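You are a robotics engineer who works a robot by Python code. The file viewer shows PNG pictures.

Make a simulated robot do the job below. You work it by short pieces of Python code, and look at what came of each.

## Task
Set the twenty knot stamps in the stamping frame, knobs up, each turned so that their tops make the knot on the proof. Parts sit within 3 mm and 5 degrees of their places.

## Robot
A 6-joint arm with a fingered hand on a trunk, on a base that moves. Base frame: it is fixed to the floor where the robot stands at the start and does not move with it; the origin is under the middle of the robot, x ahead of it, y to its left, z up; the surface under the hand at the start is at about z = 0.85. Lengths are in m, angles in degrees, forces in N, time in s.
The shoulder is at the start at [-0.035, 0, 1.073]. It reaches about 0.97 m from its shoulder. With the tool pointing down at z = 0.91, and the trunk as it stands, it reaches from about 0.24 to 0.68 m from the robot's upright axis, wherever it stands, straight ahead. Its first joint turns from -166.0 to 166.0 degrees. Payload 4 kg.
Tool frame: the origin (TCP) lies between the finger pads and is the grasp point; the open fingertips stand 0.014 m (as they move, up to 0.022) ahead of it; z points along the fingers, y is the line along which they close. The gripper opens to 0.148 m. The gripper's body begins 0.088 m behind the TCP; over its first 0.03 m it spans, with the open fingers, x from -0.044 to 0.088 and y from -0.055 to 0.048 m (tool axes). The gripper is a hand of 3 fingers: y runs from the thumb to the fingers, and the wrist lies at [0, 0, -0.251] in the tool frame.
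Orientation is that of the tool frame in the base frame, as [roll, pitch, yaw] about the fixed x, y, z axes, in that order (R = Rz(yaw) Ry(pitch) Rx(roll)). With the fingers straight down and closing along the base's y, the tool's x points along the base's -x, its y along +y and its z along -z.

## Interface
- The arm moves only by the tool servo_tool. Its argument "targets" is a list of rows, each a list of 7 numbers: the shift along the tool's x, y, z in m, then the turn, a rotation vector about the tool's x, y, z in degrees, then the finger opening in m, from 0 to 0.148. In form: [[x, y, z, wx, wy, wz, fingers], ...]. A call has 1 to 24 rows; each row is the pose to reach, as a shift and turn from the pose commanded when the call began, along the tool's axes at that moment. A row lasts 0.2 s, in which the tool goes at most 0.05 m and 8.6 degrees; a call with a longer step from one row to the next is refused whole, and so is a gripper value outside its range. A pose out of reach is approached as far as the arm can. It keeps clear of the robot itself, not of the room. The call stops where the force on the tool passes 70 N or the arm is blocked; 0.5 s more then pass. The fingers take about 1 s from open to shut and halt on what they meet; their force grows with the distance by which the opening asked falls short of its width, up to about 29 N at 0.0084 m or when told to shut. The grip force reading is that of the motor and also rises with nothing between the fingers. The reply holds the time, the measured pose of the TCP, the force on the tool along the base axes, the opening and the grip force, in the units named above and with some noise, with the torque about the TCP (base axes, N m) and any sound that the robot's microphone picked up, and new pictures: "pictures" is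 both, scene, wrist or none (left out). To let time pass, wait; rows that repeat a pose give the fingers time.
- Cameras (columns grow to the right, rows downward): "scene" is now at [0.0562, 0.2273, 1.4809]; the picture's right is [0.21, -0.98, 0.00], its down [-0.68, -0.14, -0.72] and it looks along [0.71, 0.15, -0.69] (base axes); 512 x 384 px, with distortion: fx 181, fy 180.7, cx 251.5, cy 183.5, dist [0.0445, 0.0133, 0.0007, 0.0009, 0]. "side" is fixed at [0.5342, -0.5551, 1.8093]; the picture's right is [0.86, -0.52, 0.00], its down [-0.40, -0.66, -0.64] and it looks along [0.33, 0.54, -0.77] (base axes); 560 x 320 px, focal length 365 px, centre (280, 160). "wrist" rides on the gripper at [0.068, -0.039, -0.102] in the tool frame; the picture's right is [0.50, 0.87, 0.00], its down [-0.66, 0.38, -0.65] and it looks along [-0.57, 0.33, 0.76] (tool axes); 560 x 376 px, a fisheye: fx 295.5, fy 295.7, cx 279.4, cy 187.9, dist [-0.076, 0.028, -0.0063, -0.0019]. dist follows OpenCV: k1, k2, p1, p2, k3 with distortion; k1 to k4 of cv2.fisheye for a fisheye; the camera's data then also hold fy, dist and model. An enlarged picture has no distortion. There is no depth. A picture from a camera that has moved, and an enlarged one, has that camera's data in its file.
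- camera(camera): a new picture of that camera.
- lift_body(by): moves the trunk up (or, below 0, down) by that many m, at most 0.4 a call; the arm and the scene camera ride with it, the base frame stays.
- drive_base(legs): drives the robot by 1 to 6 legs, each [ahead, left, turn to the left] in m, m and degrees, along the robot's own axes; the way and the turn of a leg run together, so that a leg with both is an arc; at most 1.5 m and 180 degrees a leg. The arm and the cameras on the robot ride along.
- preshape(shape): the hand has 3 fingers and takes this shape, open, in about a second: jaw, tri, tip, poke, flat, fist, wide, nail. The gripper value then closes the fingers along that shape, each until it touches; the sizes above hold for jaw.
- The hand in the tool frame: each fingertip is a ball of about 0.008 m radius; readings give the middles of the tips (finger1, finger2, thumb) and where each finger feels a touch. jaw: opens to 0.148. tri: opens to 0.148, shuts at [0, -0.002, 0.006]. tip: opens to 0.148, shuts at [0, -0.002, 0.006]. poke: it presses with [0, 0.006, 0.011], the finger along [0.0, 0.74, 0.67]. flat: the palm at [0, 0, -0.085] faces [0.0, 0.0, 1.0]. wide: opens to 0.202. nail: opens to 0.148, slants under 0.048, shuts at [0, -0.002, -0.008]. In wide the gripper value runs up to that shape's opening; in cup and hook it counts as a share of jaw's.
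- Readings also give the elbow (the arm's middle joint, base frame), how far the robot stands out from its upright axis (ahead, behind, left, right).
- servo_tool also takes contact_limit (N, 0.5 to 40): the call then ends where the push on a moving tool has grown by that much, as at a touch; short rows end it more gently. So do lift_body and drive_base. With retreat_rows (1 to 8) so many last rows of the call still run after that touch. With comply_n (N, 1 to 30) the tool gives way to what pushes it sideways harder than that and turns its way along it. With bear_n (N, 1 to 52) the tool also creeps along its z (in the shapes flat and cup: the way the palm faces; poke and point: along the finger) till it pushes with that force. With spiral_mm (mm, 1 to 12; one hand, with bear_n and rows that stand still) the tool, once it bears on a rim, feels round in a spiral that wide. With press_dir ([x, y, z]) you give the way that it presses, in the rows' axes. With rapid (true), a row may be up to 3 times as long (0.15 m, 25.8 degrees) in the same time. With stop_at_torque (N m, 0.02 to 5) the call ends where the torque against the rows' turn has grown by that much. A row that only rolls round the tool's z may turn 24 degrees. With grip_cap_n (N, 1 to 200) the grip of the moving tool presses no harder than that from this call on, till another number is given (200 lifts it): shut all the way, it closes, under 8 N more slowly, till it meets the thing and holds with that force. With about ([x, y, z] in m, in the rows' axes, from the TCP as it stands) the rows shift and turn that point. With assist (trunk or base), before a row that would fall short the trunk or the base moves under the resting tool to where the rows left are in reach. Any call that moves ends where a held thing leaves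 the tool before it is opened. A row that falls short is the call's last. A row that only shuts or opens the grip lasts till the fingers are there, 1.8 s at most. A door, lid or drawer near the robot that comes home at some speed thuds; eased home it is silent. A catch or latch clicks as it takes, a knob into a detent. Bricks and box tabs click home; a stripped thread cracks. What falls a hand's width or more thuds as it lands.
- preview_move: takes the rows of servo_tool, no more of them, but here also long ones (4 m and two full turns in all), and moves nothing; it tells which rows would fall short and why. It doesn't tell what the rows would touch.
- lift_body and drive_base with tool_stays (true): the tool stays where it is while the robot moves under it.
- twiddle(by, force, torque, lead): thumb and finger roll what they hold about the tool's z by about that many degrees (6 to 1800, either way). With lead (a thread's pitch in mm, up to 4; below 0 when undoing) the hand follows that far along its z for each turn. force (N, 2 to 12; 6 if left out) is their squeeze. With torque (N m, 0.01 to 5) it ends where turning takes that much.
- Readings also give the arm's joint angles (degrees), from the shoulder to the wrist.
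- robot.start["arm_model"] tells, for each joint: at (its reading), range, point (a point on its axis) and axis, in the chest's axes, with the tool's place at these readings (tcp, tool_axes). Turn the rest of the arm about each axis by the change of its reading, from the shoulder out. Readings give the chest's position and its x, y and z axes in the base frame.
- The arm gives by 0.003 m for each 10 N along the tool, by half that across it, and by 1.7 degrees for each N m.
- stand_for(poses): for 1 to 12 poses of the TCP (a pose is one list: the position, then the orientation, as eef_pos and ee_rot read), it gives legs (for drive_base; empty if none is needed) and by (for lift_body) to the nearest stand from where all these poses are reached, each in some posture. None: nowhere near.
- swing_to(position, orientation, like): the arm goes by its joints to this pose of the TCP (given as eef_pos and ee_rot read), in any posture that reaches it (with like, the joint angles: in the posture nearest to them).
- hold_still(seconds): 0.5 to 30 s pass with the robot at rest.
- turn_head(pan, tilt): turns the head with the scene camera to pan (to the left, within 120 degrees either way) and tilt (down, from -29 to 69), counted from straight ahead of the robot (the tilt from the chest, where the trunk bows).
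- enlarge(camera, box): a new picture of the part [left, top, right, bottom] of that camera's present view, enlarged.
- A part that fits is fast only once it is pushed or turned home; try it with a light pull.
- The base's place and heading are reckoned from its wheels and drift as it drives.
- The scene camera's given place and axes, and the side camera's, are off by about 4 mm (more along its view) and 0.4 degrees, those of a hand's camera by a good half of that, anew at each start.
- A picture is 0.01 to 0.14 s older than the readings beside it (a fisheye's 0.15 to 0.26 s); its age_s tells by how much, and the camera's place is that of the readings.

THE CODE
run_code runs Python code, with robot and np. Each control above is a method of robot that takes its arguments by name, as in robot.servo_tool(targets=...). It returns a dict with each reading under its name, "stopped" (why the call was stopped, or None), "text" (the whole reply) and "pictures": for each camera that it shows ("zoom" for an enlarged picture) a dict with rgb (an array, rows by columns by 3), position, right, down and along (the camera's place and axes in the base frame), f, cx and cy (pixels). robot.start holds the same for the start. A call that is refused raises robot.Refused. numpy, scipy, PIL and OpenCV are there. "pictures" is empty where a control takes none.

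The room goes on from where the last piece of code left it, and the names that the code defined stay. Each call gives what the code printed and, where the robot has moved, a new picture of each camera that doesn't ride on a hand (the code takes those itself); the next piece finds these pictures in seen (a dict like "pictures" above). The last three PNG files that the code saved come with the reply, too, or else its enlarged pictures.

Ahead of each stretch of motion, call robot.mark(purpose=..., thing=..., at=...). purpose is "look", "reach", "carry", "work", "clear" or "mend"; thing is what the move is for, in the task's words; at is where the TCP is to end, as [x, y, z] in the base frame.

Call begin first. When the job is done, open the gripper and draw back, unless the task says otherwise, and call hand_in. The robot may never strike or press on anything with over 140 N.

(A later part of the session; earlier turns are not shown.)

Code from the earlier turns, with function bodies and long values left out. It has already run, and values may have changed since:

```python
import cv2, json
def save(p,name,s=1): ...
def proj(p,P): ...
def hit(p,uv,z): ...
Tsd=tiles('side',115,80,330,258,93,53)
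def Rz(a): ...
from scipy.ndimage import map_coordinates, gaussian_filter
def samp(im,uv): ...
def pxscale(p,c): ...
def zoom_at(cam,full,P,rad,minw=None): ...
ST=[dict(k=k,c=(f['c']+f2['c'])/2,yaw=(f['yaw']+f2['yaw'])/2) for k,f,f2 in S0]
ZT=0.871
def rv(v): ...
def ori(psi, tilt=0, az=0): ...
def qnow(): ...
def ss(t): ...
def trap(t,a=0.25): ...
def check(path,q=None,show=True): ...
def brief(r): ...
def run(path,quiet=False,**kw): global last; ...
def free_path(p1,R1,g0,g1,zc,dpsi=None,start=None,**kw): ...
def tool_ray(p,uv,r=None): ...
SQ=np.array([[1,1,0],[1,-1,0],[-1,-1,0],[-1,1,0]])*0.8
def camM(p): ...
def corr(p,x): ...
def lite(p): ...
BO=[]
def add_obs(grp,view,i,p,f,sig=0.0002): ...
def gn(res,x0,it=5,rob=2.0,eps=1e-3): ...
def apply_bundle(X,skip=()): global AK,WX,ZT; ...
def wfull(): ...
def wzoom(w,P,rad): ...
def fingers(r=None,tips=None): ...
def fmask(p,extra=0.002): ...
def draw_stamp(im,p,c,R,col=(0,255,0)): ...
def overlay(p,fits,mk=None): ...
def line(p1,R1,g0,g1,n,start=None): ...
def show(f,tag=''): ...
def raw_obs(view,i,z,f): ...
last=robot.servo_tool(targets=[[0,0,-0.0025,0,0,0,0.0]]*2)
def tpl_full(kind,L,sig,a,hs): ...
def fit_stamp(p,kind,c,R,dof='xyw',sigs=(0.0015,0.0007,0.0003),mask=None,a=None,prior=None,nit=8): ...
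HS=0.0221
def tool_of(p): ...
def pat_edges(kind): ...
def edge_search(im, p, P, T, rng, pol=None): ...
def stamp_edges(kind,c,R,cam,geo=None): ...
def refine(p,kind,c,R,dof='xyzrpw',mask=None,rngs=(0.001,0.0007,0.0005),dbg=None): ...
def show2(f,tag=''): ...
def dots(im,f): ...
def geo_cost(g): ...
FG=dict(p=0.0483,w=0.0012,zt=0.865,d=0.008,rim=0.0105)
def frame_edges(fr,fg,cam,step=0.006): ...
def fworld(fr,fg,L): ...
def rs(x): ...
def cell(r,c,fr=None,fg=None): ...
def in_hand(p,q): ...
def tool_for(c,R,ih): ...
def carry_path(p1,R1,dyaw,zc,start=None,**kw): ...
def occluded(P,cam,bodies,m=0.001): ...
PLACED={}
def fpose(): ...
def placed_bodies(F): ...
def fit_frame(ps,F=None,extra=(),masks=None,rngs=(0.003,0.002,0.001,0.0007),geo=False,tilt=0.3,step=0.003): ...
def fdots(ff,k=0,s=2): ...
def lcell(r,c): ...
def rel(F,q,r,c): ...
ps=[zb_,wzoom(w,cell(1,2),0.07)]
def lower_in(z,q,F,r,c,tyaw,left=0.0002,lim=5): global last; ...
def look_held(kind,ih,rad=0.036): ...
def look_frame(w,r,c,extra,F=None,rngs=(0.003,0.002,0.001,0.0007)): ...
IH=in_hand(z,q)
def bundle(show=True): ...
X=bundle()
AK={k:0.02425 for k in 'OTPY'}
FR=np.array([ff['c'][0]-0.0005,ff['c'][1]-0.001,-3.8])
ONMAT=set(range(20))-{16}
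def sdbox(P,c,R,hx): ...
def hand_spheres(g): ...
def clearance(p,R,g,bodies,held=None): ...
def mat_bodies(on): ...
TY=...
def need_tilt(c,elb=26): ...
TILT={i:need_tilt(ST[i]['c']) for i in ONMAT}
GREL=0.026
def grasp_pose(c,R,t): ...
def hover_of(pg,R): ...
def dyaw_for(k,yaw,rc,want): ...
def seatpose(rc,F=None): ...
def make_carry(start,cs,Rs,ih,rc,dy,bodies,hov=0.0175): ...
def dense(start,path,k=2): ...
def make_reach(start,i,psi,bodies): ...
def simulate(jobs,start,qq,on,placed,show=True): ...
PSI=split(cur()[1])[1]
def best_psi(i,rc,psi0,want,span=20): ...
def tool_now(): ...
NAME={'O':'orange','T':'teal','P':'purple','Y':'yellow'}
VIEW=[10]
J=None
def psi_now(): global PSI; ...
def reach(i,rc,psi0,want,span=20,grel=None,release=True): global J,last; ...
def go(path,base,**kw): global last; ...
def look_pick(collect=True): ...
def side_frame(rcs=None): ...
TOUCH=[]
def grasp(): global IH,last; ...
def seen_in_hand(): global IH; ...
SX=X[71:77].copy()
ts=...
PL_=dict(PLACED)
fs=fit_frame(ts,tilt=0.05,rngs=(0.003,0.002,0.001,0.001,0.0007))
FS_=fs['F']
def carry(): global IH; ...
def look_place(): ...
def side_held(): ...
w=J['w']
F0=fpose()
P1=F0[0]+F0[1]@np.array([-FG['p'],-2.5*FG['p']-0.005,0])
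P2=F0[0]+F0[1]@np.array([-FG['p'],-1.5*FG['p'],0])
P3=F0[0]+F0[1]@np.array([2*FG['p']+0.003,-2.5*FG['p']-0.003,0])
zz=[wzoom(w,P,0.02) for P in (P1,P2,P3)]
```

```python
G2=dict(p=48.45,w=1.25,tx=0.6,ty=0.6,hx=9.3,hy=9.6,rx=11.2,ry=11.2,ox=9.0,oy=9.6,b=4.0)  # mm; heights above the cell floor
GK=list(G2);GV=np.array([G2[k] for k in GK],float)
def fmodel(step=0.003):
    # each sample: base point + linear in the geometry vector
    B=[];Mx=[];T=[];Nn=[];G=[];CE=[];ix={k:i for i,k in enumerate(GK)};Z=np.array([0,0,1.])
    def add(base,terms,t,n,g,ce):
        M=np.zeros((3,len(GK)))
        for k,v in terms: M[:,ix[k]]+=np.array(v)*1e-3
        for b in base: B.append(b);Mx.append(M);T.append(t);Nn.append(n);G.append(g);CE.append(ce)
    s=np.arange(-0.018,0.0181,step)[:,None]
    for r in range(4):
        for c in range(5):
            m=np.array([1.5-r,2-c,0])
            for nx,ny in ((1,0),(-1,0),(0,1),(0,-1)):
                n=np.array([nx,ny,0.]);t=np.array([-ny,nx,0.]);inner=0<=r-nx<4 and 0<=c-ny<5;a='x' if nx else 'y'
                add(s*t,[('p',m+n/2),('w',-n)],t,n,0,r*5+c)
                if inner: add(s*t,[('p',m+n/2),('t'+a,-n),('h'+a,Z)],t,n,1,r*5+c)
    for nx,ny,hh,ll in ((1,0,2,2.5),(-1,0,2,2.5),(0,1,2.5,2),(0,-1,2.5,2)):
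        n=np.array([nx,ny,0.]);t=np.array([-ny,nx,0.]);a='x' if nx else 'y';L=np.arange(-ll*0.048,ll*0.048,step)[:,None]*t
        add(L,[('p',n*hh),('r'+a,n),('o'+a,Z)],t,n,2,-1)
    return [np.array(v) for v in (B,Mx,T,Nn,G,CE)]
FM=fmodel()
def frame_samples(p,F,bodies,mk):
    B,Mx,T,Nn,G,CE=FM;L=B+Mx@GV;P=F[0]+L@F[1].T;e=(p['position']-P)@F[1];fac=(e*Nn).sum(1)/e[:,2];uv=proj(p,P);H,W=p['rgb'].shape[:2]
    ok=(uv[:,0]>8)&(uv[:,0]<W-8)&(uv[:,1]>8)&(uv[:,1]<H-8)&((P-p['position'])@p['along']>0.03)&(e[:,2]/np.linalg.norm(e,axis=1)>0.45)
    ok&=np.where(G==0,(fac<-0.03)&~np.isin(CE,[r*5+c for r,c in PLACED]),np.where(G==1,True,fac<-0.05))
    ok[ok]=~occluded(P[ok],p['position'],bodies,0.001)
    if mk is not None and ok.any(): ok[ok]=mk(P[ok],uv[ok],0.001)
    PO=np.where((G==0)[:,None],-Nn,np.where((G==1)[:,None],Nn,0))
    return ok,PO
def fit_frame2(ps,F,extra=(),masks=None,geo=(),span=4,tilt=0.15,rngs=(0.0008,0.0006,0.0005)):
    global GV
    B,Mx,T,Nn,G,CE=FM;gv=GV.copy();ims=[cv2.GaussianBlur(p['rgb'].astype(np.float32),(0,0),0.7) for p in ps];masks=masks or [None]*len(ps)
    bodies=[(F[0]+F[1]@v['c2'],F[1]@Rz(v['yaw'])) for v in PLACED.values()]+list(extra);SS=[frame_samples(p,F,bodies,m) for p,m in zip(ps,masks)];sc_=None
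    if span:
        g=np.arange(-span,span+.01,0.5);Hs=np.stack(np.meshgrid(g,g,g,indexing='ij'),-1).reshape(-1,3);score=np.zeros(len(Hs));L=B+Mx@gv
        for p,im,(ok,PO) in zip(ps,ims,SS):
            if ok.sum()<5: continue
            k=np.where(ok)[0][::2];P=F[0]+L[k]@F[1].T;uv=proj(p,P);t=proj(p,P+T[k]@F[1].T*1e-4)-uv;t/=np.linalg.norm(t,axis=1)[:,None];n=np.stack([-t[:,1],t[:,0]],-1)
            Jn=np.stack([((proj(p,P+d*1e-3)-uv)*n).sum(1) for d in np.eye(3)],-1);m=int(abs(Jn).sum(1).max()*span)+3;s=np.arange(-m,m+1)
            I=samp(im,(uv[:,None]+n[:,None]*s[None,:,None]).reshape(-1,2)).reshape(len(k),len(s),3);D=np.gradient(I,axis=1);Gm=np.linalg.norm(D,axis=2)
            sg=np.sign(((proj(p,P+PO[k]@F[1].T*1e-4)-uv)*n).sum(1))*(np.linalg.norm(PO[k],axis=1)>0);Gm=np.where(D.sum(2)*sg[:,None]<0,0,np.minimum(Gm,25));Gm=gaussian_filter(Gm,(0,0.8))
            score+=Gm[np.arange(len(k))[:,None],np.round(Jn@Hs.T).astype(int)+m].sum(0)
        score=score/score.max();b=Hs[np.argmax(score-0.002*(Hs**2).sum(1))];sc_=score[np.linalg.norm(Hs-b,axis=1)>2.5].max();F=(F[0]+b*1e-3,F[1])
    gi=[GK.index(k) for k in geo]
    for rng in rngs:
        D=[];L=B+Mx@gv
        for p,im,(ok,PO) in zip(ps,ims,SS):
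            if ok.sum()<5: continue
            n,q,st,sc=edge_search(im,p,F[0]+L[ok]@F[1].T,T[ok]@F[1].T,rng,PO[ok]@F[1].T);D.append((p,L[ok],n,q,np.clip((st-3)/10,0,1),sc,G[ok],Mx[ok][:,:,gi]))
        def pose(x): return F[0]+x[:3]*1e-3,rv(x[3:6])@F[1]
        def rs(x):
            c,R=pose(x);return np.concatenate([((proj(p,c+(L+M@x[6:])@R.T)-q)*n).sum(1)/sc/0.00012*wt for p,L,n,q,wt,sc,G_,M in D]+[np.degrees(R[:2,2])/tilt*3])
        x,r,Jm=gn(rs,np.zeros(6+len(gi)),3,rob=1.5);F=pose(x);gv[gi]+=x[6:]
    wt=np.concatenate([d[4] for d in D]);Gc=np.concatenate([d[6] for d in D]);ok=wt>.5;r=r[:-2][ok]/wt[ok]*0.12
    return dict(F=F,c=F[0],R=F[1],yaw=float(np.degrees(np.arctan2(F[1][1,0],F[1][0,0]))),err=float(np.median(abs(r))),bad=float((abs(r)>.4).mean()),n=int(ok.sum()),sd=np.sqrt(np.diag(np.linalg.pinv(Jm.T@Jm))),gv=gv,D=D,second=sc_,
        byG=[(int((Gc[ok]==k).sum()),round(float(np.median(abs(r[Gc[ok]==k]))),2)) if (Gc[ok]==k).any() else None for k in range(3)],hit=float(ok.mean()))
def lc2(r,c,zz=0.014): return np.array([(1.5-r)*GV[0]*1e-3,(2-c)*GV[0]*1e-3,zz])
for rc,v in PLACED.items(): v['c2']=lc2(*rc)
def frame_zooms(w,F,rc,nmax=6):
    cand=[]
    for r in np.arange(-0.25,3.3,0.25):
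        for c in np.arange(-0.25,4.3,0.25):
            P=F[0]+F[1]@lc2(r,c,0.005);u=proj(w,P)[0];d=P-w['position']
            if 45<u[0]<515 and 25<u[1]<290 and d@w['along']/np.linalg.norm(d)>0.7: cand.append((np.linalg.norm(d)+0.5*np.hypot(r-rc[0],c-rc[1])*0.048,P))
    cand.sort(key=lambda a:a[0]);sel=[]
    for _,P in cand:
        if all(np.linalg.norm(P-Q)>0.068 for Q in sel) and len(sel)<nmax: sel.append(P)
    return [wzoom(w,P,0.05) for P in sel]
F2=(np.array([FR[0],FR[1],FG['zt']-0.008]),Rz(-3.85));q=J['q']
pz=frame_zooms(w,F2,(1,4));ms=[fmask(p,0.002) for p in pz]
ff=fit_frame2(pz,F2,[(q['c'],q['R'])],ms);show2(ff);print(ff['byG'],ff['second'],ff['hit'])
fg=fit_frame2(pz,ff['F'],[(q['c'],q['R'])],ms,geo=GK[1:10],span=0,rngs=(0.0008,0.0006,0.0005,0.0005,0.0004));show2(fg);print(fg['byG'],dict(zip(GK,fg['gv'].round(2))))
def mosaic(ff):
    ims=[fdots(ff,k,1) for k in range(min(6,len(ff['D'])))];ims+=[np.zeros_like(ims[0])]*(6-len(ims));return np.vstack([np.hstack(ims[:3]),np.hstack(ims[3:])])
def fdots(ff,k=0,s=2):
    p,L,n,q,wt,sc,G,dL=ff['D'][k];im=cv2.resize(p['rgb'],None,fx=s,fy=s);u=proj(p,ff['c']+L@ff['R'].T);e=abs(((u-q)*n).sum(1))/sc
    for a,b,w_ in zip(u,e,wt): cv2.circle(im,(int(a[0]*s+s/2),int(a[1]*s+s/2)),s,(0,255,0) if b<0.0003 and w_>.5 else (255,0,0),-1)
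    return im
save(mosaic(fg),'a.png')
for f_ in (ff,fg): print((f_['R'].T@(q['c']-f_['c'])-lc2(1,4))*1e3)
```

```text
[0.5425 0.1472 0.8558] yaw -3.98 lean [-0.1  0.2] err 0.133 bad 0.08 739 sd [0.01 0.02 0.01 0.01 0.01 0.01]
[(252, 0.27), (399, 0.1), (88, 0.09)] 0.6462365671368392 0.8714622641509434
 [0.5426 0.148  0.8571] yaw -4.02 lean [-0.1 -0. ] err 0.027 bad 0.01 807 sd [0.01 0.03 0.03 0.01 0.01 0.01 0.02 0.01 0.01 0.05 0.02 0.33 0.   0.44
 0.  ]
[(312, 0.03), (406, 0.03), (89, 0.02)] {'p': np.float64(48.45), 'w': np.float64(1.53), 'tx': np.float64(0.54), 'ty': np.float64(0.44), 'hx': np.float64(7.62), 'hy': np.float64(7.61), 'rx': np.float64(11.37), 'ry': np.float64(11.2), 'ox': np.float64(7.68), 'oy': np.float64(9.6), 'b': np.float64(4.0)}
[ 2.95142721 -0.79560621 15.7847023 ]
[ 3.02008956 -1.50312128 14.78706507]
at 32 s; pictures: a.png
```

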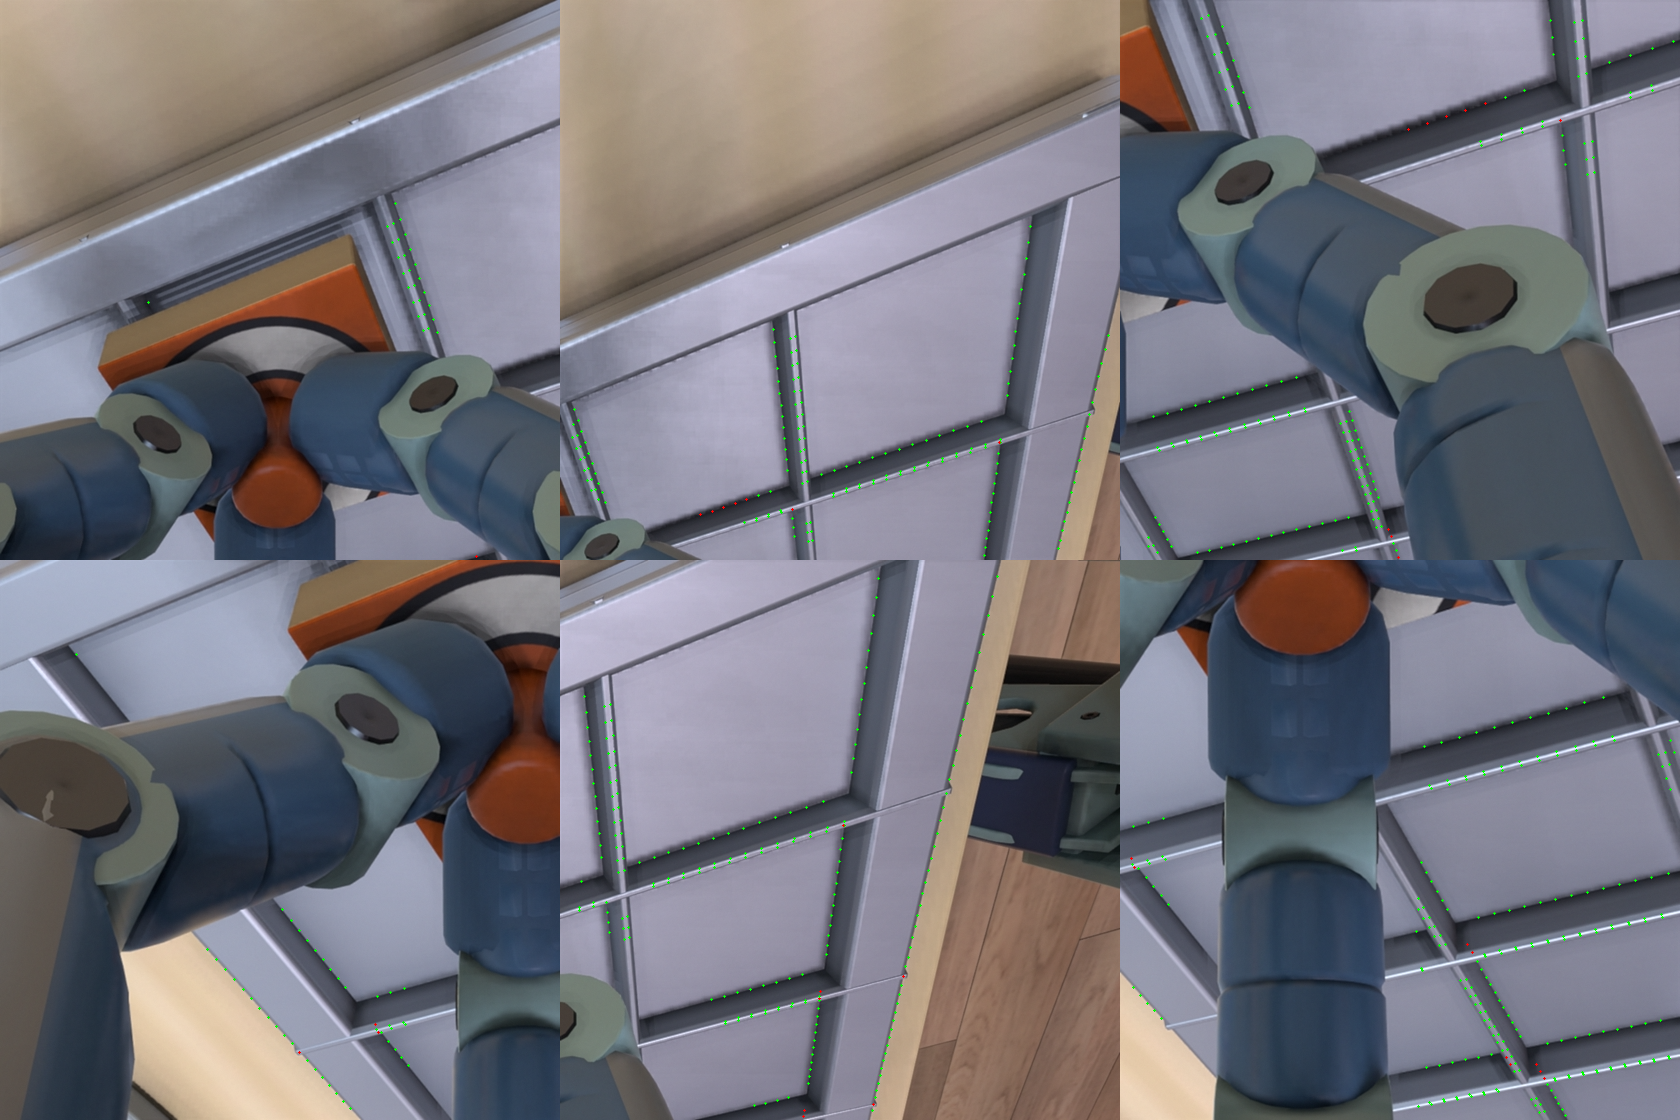

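```python
GV=fg['gv'].copy();GV[GK.index('ry')]=11.37;GV[GK.index('oy')]=7.7;GV[[2,3]]=0.5
PL_=dict(PLACED);PLACED.clear();fs=fit_frame2(ts,(FS_[0]-[0,0,0.007],FS_[1]),span=3,tilt=0.1);PLACED.update(PL_);show2(fs);print(fs['byG']);FS_=fs['F'];FSY=fs['yaw']
f1=fit_frame2(ps,F2,span=5) if False else None
FW=(fg['c'].copy(),Rz(fg['yaw']));FHIST=[np.r_[fg['c'],fg['yaw']]]
def fpose(): return FW
SEAT=0.0
def lcell(r,c): return lc2(r,c,SH_)
SH_=0.014
def cell(r,c): return FW[0]+FW[1]@lcell(r,c)
FR=np.array([FW[0][0],FW[0][1],fg['yaw']])
for v in PLACED.values(): v['c']=v['c2']
side_frame()
# seat height from the scene camera and the side camera together
sc0=robot.camera(camera='scene')['pictures']['scene'];zs3=zoom_at('scene',sc0,cell(1.5,1.5),0.13);fsc=fit_frame2([zs3],(FW[0]+[0,-0.002,0],FW[1]),span=7,tilt=0.3);show2(fsc)
zs4=zoom_at('scene',sc0,cell(2,0),0.06)
for hh in (0.013,0.014,0.015):
    g=fit_stamp(zs4,'O',fsc['c']+fsc['R']@lc2(2,0,hh),fsc['R']);print(hh,((fsc['R'].T@(g['c']-fsc['c'])-lc2(2,0,hh))*1e3).round(1),end=' ');SH_=hh;side_frame()
SH_=0.014
J['F']=fg['F'];print(rel(J['F'],dict(c=q['c'],R=q['R']@Rz(-180)),1,4));save(side_held(),'c.png')
```

```text
[0.5422 0.1455 0.8545] yaw -4.04 lean [-0.  -0.1] err 0.097 bad 0.13 2359 sd [0.   0.03 0.04 0.01 0.01 0.  ]
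[(790, 0.06), (1197, 0.1), (372, 0.5)]
side check [((2, 0), [0.4, -1.2], -2.4, 0.13)]
 [0.5462 0.1396 0.8515] yaw -4.14 lean [-0.2  0. ] err 0.127 bad 0.12 1262 sd [0.03 0.03 0.06 0.01 0.01 0.  ]
0.013 [ 0.1 -0.1 -0. ] side check [((2, 0), [0.7, -0.9], -2.2, 0.13)]
0.014 [-0.4  0.2  0. ] side check [((2, 0), [0.4, -1.2], -2.4, 0.13)]
0.015 [-0.9  0.4  0. ] side check [((2, 0), [0.3, -1.6], -2.8, 0.13)]
(array([ 0.00302009, -0.00150312,  0.01478707]), array([-1.03568844, -0.34709192,  1.07291115]))
at 32 s; pictures: c.png
```

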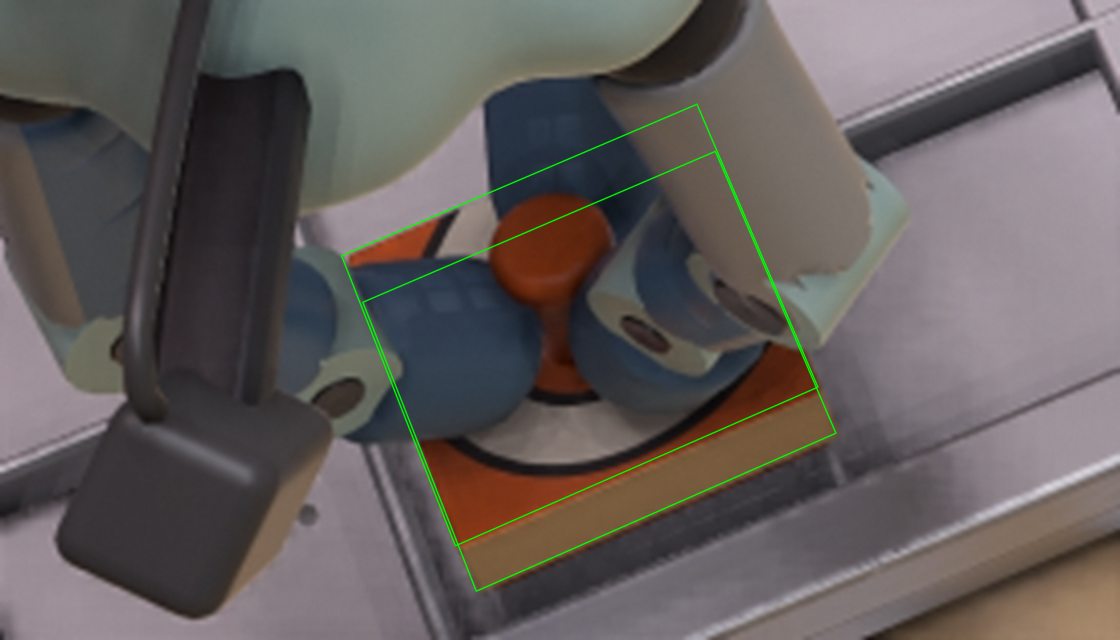

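```python
SH_=0.013
for rc,v in PLACED.items(): v['c']=v['c2']=lcell(*rc)
def look_frame(w,r,c,extra,F=None,span=4):
    F=F or FW;pz=frame_zooms(w,F,(r,c));return fit_frame2(pz,F,extra,[fmask(p,0.002) for p in pz],span=span)
def look_place():
    global FW,FR
    rc=J['rc'];ok=seen_in_hand();q=J['q'];ff=look_frame(J['w'],*rc,[(q['c'],q['R'])]);J['ff']=ff;J['F']=ff['F']
    d,a=rel(ff['F'],dict(c=q['c'],R=q['R']@Rz(-TY[rc])),*rc);J['rel']=(d,a)
    print('frame d',((ff['c']-FW[0])*1e3).round(1),'yaw',round(ff['yaw'],2),'err',round(ff['err'],3),round(ff['bad'],2),ff['byG'],'2nd',round(ff['second'],2),'\n  offset',(d*1e3).round(1),'turn',a.round(1))
    good=ok and ff['bad']<0.15 and ff['err']<0.09 and ff['n']>120 and np.hypot(*d[:2])<0.008 and d[2]>0.011 and np.linalg.norm(a)<8
    if good: FHIST.append(np.r_[ff['c'],ff['yaw']]);m=np.mean(FHIST,0);FW=(m[:3],Rz(m[3]));FR=np.array([m[0],m[1],m[3]])
    return good
def seat():
    rc=J['rc'];lower_in(J['z'],J['q'],J['F'],*rc,TY[rc],left=0.0003)
    k=ST[J['i']]['k'];w,z,q,mk=look_held(k,IH);q=refine_top(z,k,q['c'],q['R'],mk);ff=look_frame(w,*rc,[(q['c'],q['R'])],span=3)
    d,a=rel(ff['F'],dict(c=q['c'],R=q['R']@Rz(-TY[rc])),*rc);print('seated: offset',(d*1e3).round(1),'turn',a.round(1),'fit',round(q['bad'],2),round(ff['bad'],2),ff['n']);J['im3']=dots(overlay(z,[q],mk),q);J['seat']=(d,a)
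    good=abs(d[2])<0.0035 and np.hypot(*d[:2])<0.0025 and np.linalg.norm(a)<4
    if good: PLACED[rc]=dict(k=k,c=lcell(*rc),c2=lcell(*rc),yaw=TY[rc],i=J['i'])
    return good
def refine_top(z,k,c,R,mk):
    def m2(P,uv,sig): return mk(P,uv,sig)&(((P-c)@R)[:,2]>-0.005)
    return refine(z,k,c,R,mask=m2)
print(seat());save(J['im3'],'a.png',1.2)
sd=corr(robot.camera(camera='side')['pictures']['side'],SX);save(zoom_at('side',sd,cell(1,4),0.05),'b.png',1.6)
```

```text
{'t': 33.8, 'eef_pos': [0.5575, 0.0472, 0.8886], 'ee_rot': [179.2, 2.8, -148.2], 'contact_force': [-0.5, -0.1, 3.0], 'grip_width': 0.0077, 'gripper_force': 10.4, 'joint angles': [29.0, 34.1, 0.0, 118.7, 12.4, 23.5, -161.9], 'stopped': None} ['touch: [[0.0055, 0.0035, 0.0058], [-0.0055, 0.0027, 0.0045], [-0.0001, -0.0057, 0.0058]]']
seated: offset [-0.2 -0.7  1.9] turn [-0.2  0.5 -0.4] fit 0.05 0.0 645
True
at 34 s; pictures: scene, side, a.png, b.png
```

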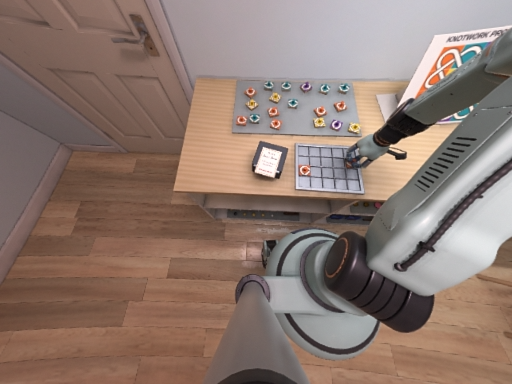

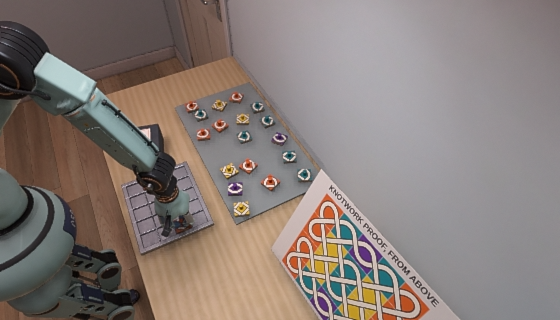

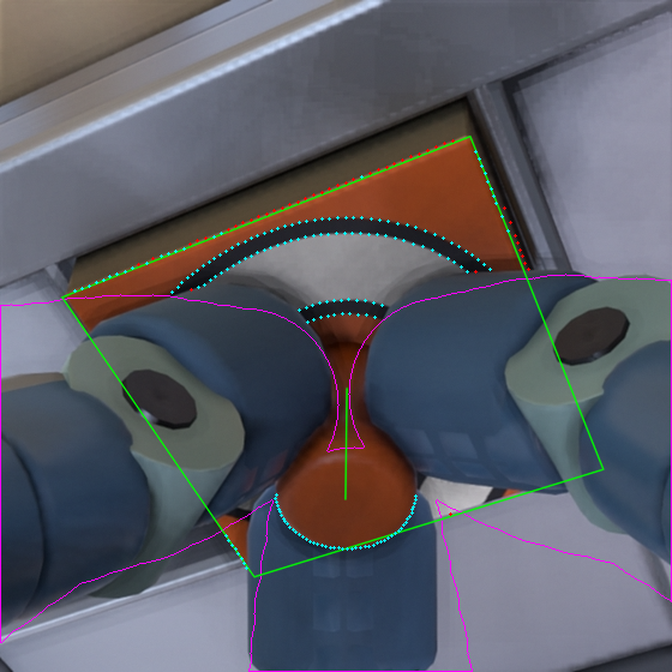

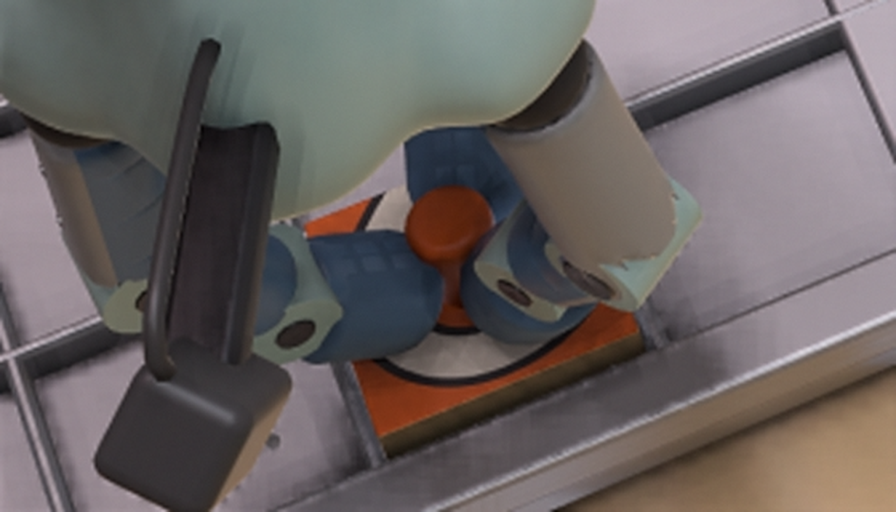

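```python
SH_=0.014
for rc,v in PLACED.items(): v['c']=v['c2']=lcell(*rc)
def precheck(i,rc,psi,want,Q):
    s=ST[i];t,az=TILT[i];R=ori(psi,t,az);pg=grasp_pose(s['c'],R,t);ih=(R.T@(s['c']-pg),R.T@Rz(s['yaw']));dy=dyaw_for(s['k'],s['yaw'],rc,want)
    p2,cl2=make_carry((pg,R),s['c'],Rz(s['yaw']),ih,rc,dy,mat_bodies(ONMAT-{i})+placed_bodies(FW));ok,Q2=check(p2+[(p2[-1][0]-[0,0,0.0175],p2[-1][1],0)],Q,False)
    return ok and abs(Q2[:,5]).max()<158 and cl2>0.005,Q2
def reach(i,rc,psi0,want,span=20,grel=None,release=True):
    global J,last,PSI
    psi,c1,c2=best_psi(i,rc,psi0,want,span);start=tool_now()+(psi_now(),);grel=grel or GREL
    path,cl,pg,R=make_reach(start,i,psi,mat_bodies(ONMAT)+placed_bodies(fpose()))
    path=[(p,Rr,max(g,grel)) for p,Rr,g in path];ok,Q=check(path+[(pg,R,0)],show=False);ok2,Q2=precheck(i,rc,psi,want,Q[-1])
    print('JOB',i,rc,'psi',psi,'clear pick/place/path',round(c1*1e3,1),round(c2*1e3,1),round(cl*1e3),'ik',ok,ok2,len(path),Q2[-1].round())
    assert ok and ok2 and cl>0.004
    J=dict(i=i,rc=rc,want=want,R=R,psi=psi)
    if release:
        robot.mark(purpose='clear',thing='knot stamp set in the stamping frame',at=list(start[0]))
        last=robot.servo_tool(targets=[[0,0,0,0,0,0,grel]])
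        if last['stopped']: brief(last)
    robot.mark(purpose='reach',thing=NAME[ST[i]['k']]+' knot stamp',at=list(pg))
    okk=go(path+[path[-1]],start[:2]);PSI=psi;return okk
def sheet(name='a.png'):
    ims=[J[k] for k in ('im','im2','im3') if k in J];save(np.hstack(ims),name)
def cycle(i,rc,psi0,want,span=20,upto=9):
    for n,fn in enumerate((lambda:reach(i,rc,psi0,want,span),look_pick,grasp,carry,seat)):
        if n>upto: break
        if not fn(): print('HALT at stage',n);sheet();return False
        if n==1: J['side']=side_frame(list(PLACED)[-1:])
    sheet();return True
cycle(7,(1,1),20,-65);save(J['side'],'b.png',1.6)
```

```text
JOB 7 (1, 1) psi 20 clear pick/place/path 21.2 13.7 19 ik True True 15 [  4.  30. 128. -21.  15. -28.]
pick fit: d [ 1.   1.1 -3.2] dyaw -0.0 err 6 0.08 0.05 0.03 460
side check [((1, 4), [0.3, -0.3], 0.0, 0.0)]
{'t': 41.0, 'eef_pos': [0.9145, 0.3473, 0.8878], 'ee_rot': [-178.6, 7.2, -160.0], 'contact_force': [0.1, -0.4, 2.9], 'grip_width': 0.0079, 'gripper_force': 10.5, 'joint angles': [-7.5, 75.6, 0.0, 26.2, -0.5, 66.8, -102.1], 'stopped': None} ['touch: [[0.0086, 0.0032, 0.008], [-0.0025, 0.0009, 0.0052], [0.0007, -0.0068, 0.0054]]']
[[0.0112, 0.0058, 0.0041], [-0.0075, 0.0039, 0.0069], [-0.0002, -0.0132, 0.0065]]
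held [0.9157 0.3451 0.8731] yaw 61.07 lean [ 0.3 -0.1] err 0.052 bad 0.07 269 sd [0.02 0.01 0.03 0.04 0.05 0.04]
  in hand [ 2.1 -0.9 16.2]
carry dy -65 clear 22 ik True 16 q6 -102.0 -25.0 step 15.0
{'t': 44.8, 'eef_pos': [0.5699, 0.1977, 0.9046], 'ee_rot': [-178.1, 7.3, 135.2], 'contact_force': [-0.4, 0.7, 0.3], 'grip_width': 0.0067, 'gripper_force': 7.3, 'joint angles': [3.2, 27.4, 0.0, 128.6, -21.2, 16.7, -27.9], 'stopped': None} ['touch: [[0.007, 0.0034, 0.0064], [-0.003, 0.0014, 0.0064], [0.0015, -0.0064, 0.0045]]']
held [0.5693 0.1962 0.8882] yaw -5.73 lean [-0.8  3.8] err 0.064 bad 0.08 278 sd [0.02 0.02 0.03 0.08 0.04 0.06]
  in hand [ 0.6 -0.3 16.4]
frame d [ 0.7 -4.5  0.3] yaw -4.1 err 0.046 0.07 [(307, 0.04), (615, 0.05), (73, 0.47)] 2nd 0.71 
  offset [-2.   5.8 16.9] turn [-3.6 -1.1 -1.7]
{'t': 46.5, 'eef_pos': [0.5719, 0.1911, 0.8885], 'ee_rot': [179.6, 4.2, 136.2], 'contact_force': [-1.1, 1.4, 0.5], 'grip_width': 0.0084, 'gripper_force': 10.3, 'joint angles': [6.7, 30.2, 0.0, 127.3, -7.2, 14.8, -45.8], 'stopped': None} ['touch: [[0.0065, 0.0035, 0.0065], [-0.0025, 0.0021, 0.0052], [0.0011, -0.0077, 0.0047]]']
seated: offset [ 0.3 -0.5  1.7] turn [-0.2 -2.1 -0.2] fit 0.12 0.05 1020
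at 47 s; pictures: scene, side, a.png, b.png
```

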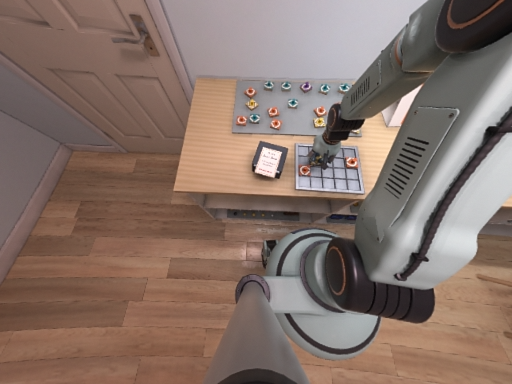

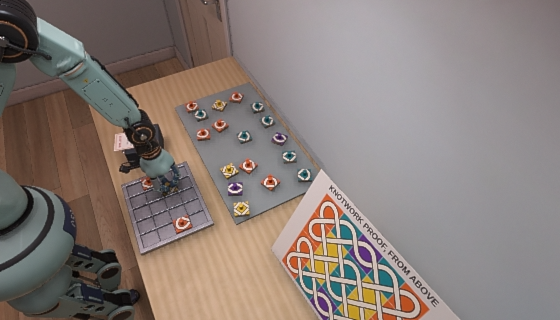

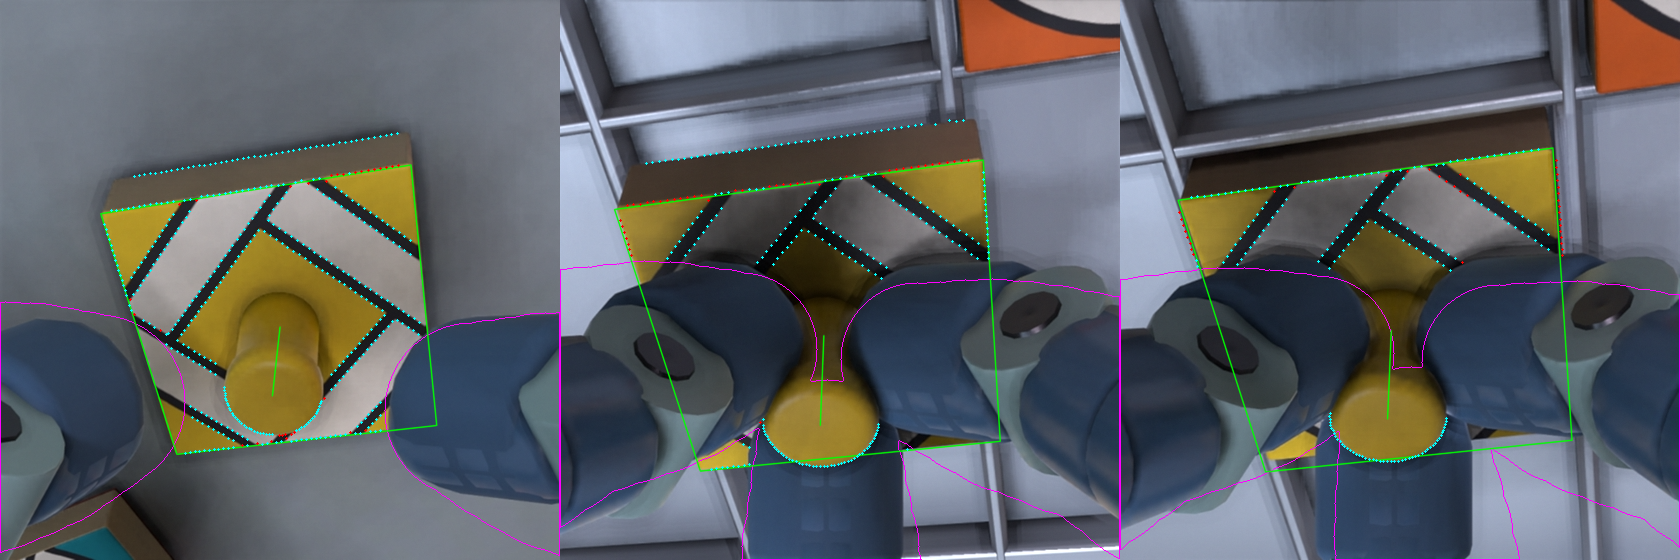

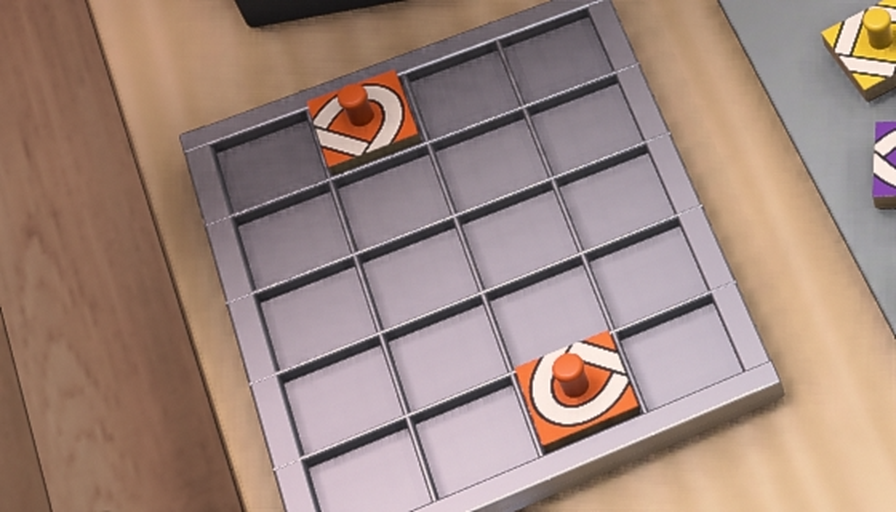

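```python
FO=[]
def frame_obs(ff,rc):
    p=ff['D'][0][0];L=np.array([lc2(rc[0]+a,rc[1]+b,0.004) for a,b in ((1,1),(1,-1),(-1,-1),(-1,1))]);e=(p['position']-ff['c'])@ff['R'];m=L.mean(0);L[:,:2]+=(e[:2]-m[:2])*0.6
    VIEW[0]+=1;FO.append((VIEW[0],L,p['raw'],proj(p,ff['c']+L@ff['R'].T)))
frame_obs(fg,(1,4));frame_obs(J['ff'],(1,1))
W0=np.array([-1.2,-1.0,-3.4,0,0,0])
def bundle(show=True):
    views=sorted({o[1] for o in BO if o[1] is not None}|{o[0] for o in FO});x0=np.zeros(87+6*len(views))
    for i,s in enumerate(ST): x0[3*i:3*i+3]=[s['c'][0]*1e3,s['c'][1]*1e3,s['yaw']]
    x0[60]=872;x0[61:65]=24.25;x0[65:71]=W0;x0[83:87]=np.r_[FW[0]*1e3,FR[2]];gi={'wrist':65,'side':71,'scene':77};cache={}
    def cam(key,p,xx):
        k=(key,xx.tobytes())
        if k not in cache: cache[k]=corr(p,xx)
        q=dict(cache[k]);q.update(f=p['f'],cx=p['cx'],cy=p['cy']);return q
    rz=lambda a:cv2.Rodrigues(np.array([0,0,np.radians(a)]))[0]
    def res(x):
        out=[];PP=[np.r_[x[3*i:3*i+2],x[60]]*1e-3+(SQ*x[61+'OTPY'.index(ST[i]['k'])]*1e-3)@rz(x[3*i+2]).T for i in range(20)]
        for grp,v,i,p,uv,sig in BO:
            q=cam((grp,v),p,x[gi[grp]:gi[grp]+6]+(x[87+6*views.index(v):][:6] if v is not None else 0));P=PP[i]
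            out.append(((proj(q,P)-uv)/p['f']*((P[0]-q['position'])@q['along'])/sig).ravel())
        for v,L,p,uv in FO:
            q=cam(('f',v),p,x[65:71]+x[87+6*views.index(v):][:6]);P=x[83:86]*1e-3+L@rz(x[86]).T;out.append(((proj(q,P)-uv)/p['f']*((P-q['position'])@q['along'])[:,None]/0.0003).ravel())
        pr=np.r_[[50]*60,0.8,[.2]*4,[1.0]*3,[.2]*3,[8]*3,[.6]*3,[8]*3,[.6]*3,[50]*4,([.9]*3+[.15]*3)*len(views)]
        return np.r_[np.concatenate(out),(x-x0)/pr]
    x,r,Jm=gn(res,x0,2);sd=np.sqrt(np.diag(np.linalg.inv(Jm.T@Jm)))
    if show: print('rms',r.std().round(2),'z',x[60].round(2),'frame',x[83:87].round(2),'wrist',x[65:71].round(2),sd[65:71].round(2),'\nviews',x[87:].reshape(-1,6)[:,:3].round(1).tolist())
    return x
def recal():
    global FW,FR,FHIST,AK
    x=bundle();apply_bundle(x,skip=(16,));AK={k:0.02425 for k in 'OTPY'};FW=(x[83:86]/1e3,Rz(x[86]));FR=np.array([x[83]/1e3,x[84]/1e3,x[86]]);FHIST=[np.r_[FW[0],x[86]]]*4
recal()
_lp=look_pick
def look_pick(collect=True):
    ok=_lp(collect);q=J['q'];z=J['z']
    q['c']=hit(z,proj(z,q['c']),(q['c'][2]+ZT)/2)[0];return ok
_lpl=look_place
def look_place():
    ok=_lpl()
    if ok: frame_obs(J['ff'],J['rc'])
    return ok
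cycle(6,(2,1),-50,-44,span=30);save(J['side'],'b.png',1.6)
```

```text
rms 0.29 z 871.75 frame [541.45 145.65 857.34  -4.1 ] wrist [-1.15 -0.84 -3.83  0.11  0.12  0.15] [0.72 0.7  0.69 0.08 0.1  0.11] 
views [[0.7, 0.1, 1.3], [-0.8, -0.5, -0.1], [-2.6, 0.4, 0.5], [0.8, 0.9, -1.6], [-0.4, -0.5, -0.4], [0.8, -0.1, -0.2]]
JOB 6 (2, 1) psi -60 clear pick/place/path 24.8 8.2 11 ik True True 13 [  7.  26. 137.  -5.   9.  12.]
pick fit: d [ 1.4 -0.2 -2.9] dyaw -0.1 err 8 0.09 0.043 0.02 523
side check [((1, 1), [0.6, -0.7], 0.1, 0.0)]
{'t': 53.2, 'eef_pos': [0.8695, 0.46, 0.888], 'ee_rot': [176.1, 0.9, 119.8], 'contact_force': [-0.6, -0.3, 0.1], 'grip_width': 0.0076, 'gripper_force': 7.2, 'joint angles': [-17.0, 72.7, 0.0, 32.2, -1.4, 67.0, -12.2], 'stopped': None} ['touch: [[0.0038, 0.003, 0.0064], [-0.0058, 0.0047, 0.0061], [0.0012, -0.0052, 0.0057]]']
[[0.0092, 0.0062, 0.0061], [-0.011, 0.0062, 0.006], [0.0001, -0.0112, 0.0063]]
held [0.8713 0.4634 0.8698] yaw 50.85 lean [-6.4 -1.6] err 0.24 bad 0.47 80 sd [0.04 0.03 0.09 0.13 0.13 0.09]
  in hand [ 1.   2.9 18.9]
HALT at stage 2
at 53 s; pictures: scene, side, a.png, b.png
```

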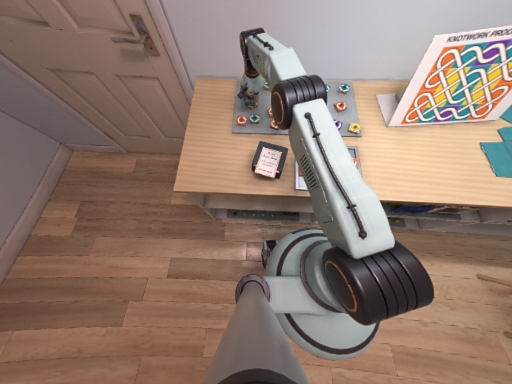

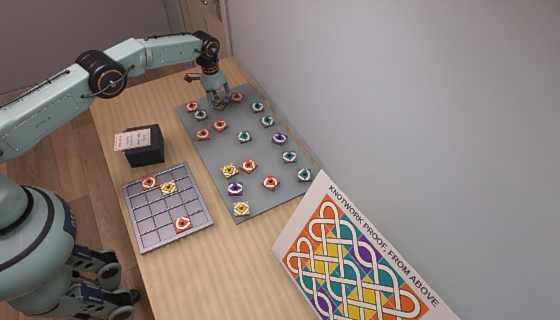

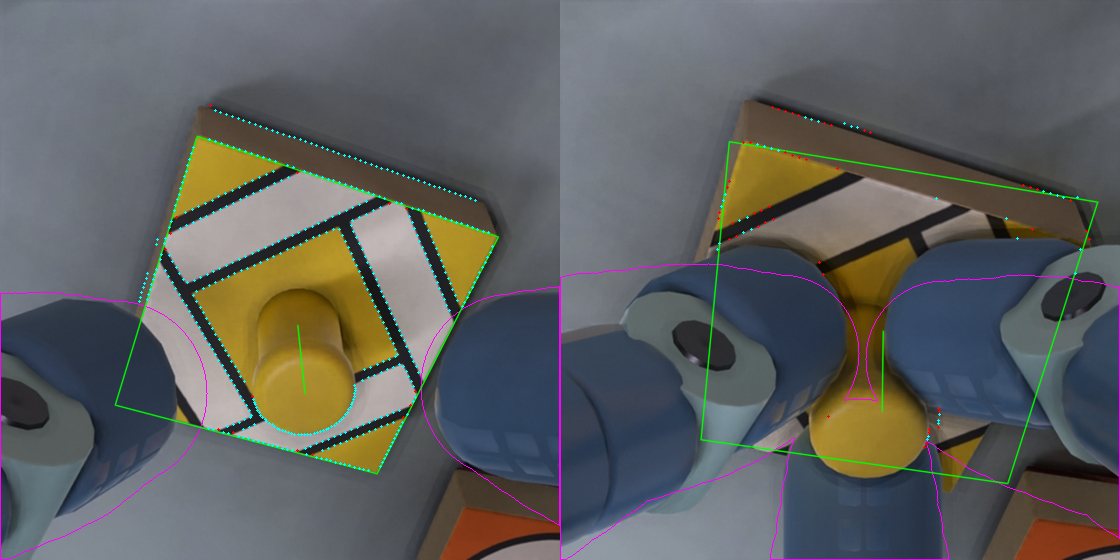

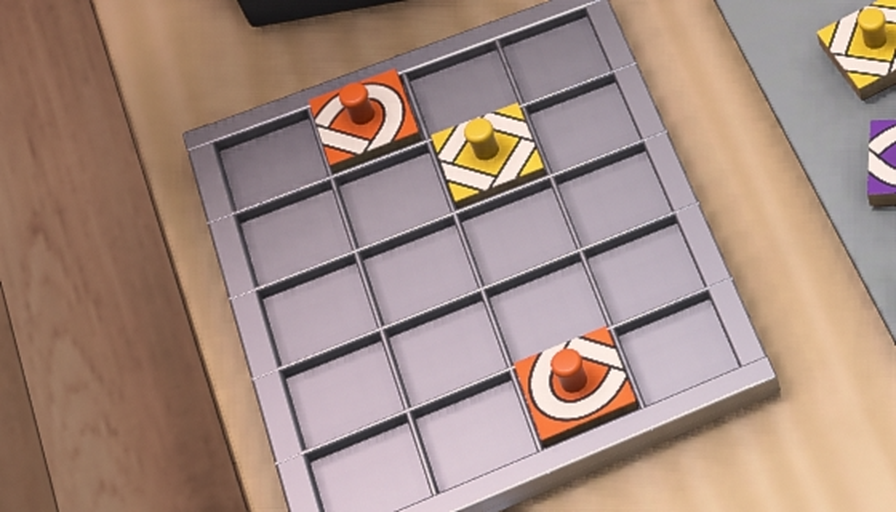

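```python
def search_held(z,kind,c,R,Rt,mk,wide=False):
    im=cv2.GaussianBlur(z['rgb'].astype(np.float32),(0,0),0.0005*pxscale(z,c));gx=cv2.Sobel(im,cv2.CV_32F,1,0)/8;gy=cv2.Sobel(im,cv2.CV_32F,0,1)/8
    n=R[:,2];tgt=-Rt[:,2];ax=np.cross(n,tgt);ang=np.degrees(np.arcsin(min(1,np.linalg.norm(ax))));ax=ax/max(np.linalg.norm(ax),1e-9);ax2=np.cross(n,ax) if ang>0.01 else R[:,1]
    if ang<=0.01: ax=R[:,0]
    piv=c+n*0.011;out=[];H,W=im.shape[:2];g=np.arange(-0.004,0.0041,0.001);off=np.array([a*z['right']+b*z['down']+d*z['along'] for a in g for b in g for d in (-0.003,0,0.003)])
    for a in np.arange(-8 if wide else -4,max(ang,1)+4.1,4):
      for b in ((-8,-4,0,4,8) if wide else (-4,0,4)):
        for y in (-6,-3,0,3,6) if wide else (-3,0,3):
            R2=rv(ax*a+ax2*b)@rv(n*y)@R;c2=piv-R2[:,2]*0.011;L,T,PO,G=stamp_edges(kind,c2,R2,z['position']);P=c2+L@R2.T;uv=proj(z,P);ok=(mk(P,uv,0.0003)|(G==3))&(np.arange(len(L))%2==0)
            P,T,PO,uv,G=P[ok],T[ok]@R2.T,PO[ok]@R2.T,uv[ok],G[ok];t=proj(z,P+T*1e-4)-uv;t/=np.linalg.norm(t,axis=1)[:,None];nn=np.stack([-t[:,1],t[:,0]],-1)
            sg=np.sign(((proj(z,P+PO*1e-4)-uv)*nn).sum(1))*(np.linalg.norm(PO,axis=1)>0)
            U=np.round(proj(z,(P[None]+off[:,None]).reshape(-1,3))).astype(int).reshape(len(off),-1,2);u=np.clip(U[...,0],0,W-1);v=np.clip(U[...,1],0,H-1)
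            D=gx[v,u]*nn[None,:,0,None]+gy[v,u]*nn[None,:,1,None];m=np.minimum(np.linalg.norm(D,axis=2),4.0);m=np.where(D.sum(2)*sg<0,0,m);s=m.mean(1);k=s.argmax();out.append((s[k],c2+off[k],R2))
    out.sort(key=lambda o:-o[0]);res=[]
    for s,c2,R2 in out[:4]:
        q=refine(z,kind,c2,R2,mask=mk,rngs=(0.0012,0.0009,0.0007,0.0005));res.append((q['n']*(1-q['bad'])-300*q['err'],len(res),q))
    return max(res)[2]
def look_held(kind,ih,rad=0.036,wide=False):
    w=wfull();t,Rt=tool_now();c=t+Rt@ih[0];z=wzoom(w,c,rad);mk=fmask(z,0.001);q=search_held(z,kind,c,Rt@ih[1],Rt,mk,wide)
    if (q['bad']>0.2 or q['n']<150) and not wide: q=search_held(z,kind,c,Rt@ih[1],Rt,mk,True)
    return w,z,q,mk
import inspect,time
_go=go
def go(path,base,**kw): return _go(path+[path[-1]],base,**kw)
IH=(J['R'].T@(ST[6]['c']-grasp_pose(ST[6]['c'],J['R'],4)),J['R'].T@Rz(40.3));TOUCH.pop()
t_=time.time();ok=seen_in_hand();print(time.time()-t_)
ok=ok and carry() and seat();print(ok);sheet()
```

```text
held [0.8698 0.4607 0.8723] yaw 39.89 lean [0.1 0.1] err 0.051 bad 0.06 263 sd [0.02 0.01 0.03 0.05 0.04 0.03]
  in hand [-0.6  0.4 16.3]
1.7450227737426758
carry dy -44 clear 10 ik True 17 q6 -12.0 12.0 step 14.0
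{'t': 57.3, 'eef_pos': [0.5184, 0.1979, 0.9063], 'ee_rot': [176.1, 0.6, 76.0], 'contact_force': [0.5, -0.4, -1.5], 'grip_width': 0.0069, 'gripper_force': 9.9, 'joint angles': [7.0, 23.6, 0.0, 137.3, -3.6, 11.2, 10.8], 'stopped': None} ['touch: [[0.0042, 0.0029, 0.0065], [-0.0068, 0.0039, 0.0041], [-0.0013, -0.0046, 0.0063]]']
held [0.5213 0.1977 0.8906] yaw -4.28 lean [-1.3 -1.1] err 0.041 bad 0.07 246 sd [0.01 0.02 0.03 0.07 0.04 0.04]
  in hand [-0.7  1.  15.4]
frame d [ 0.7 -1.  -0.1] yaw -4.07 err 0.055 0.04 [(316, 0.04), (457, 0.06), (70, 0.27)] 2nd 0.68 
  offset [-0.3  3.  19.4] turn [ 1.2 -1.2 -0.2]
{'t': 58.8, 'eef_pos': [0.5219, 0.1967, 0.8924], 'ee_rot': [176.9, 1.9, 76.0], 'contact_force': [-0.3, 0.9, 1.6], 'grip_width': 0.0071, 'gripper_force': 9.9, 'joint angles': [6.7, 26.3, 0.0, 136.2, -10.0, 10.6, 17.2], 'stopped': "stopped in row 5: the force on the tool changed by as much as was asked; the commanded pose now lies on the row's line, as far along as the tool got"} ['touch: [[0.0034, 0.0037, 0.0064], [-0.0067, 0.0053, 0.0049], [-0.0007, -0.0048, 0.0074]]']
seated: offset [ 1.  -0.8  6.1] turn [-3.6  2.2  1. ] fit 0.1 0.04 921
False
at 59 s; pictures: scene, side, a.png
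```

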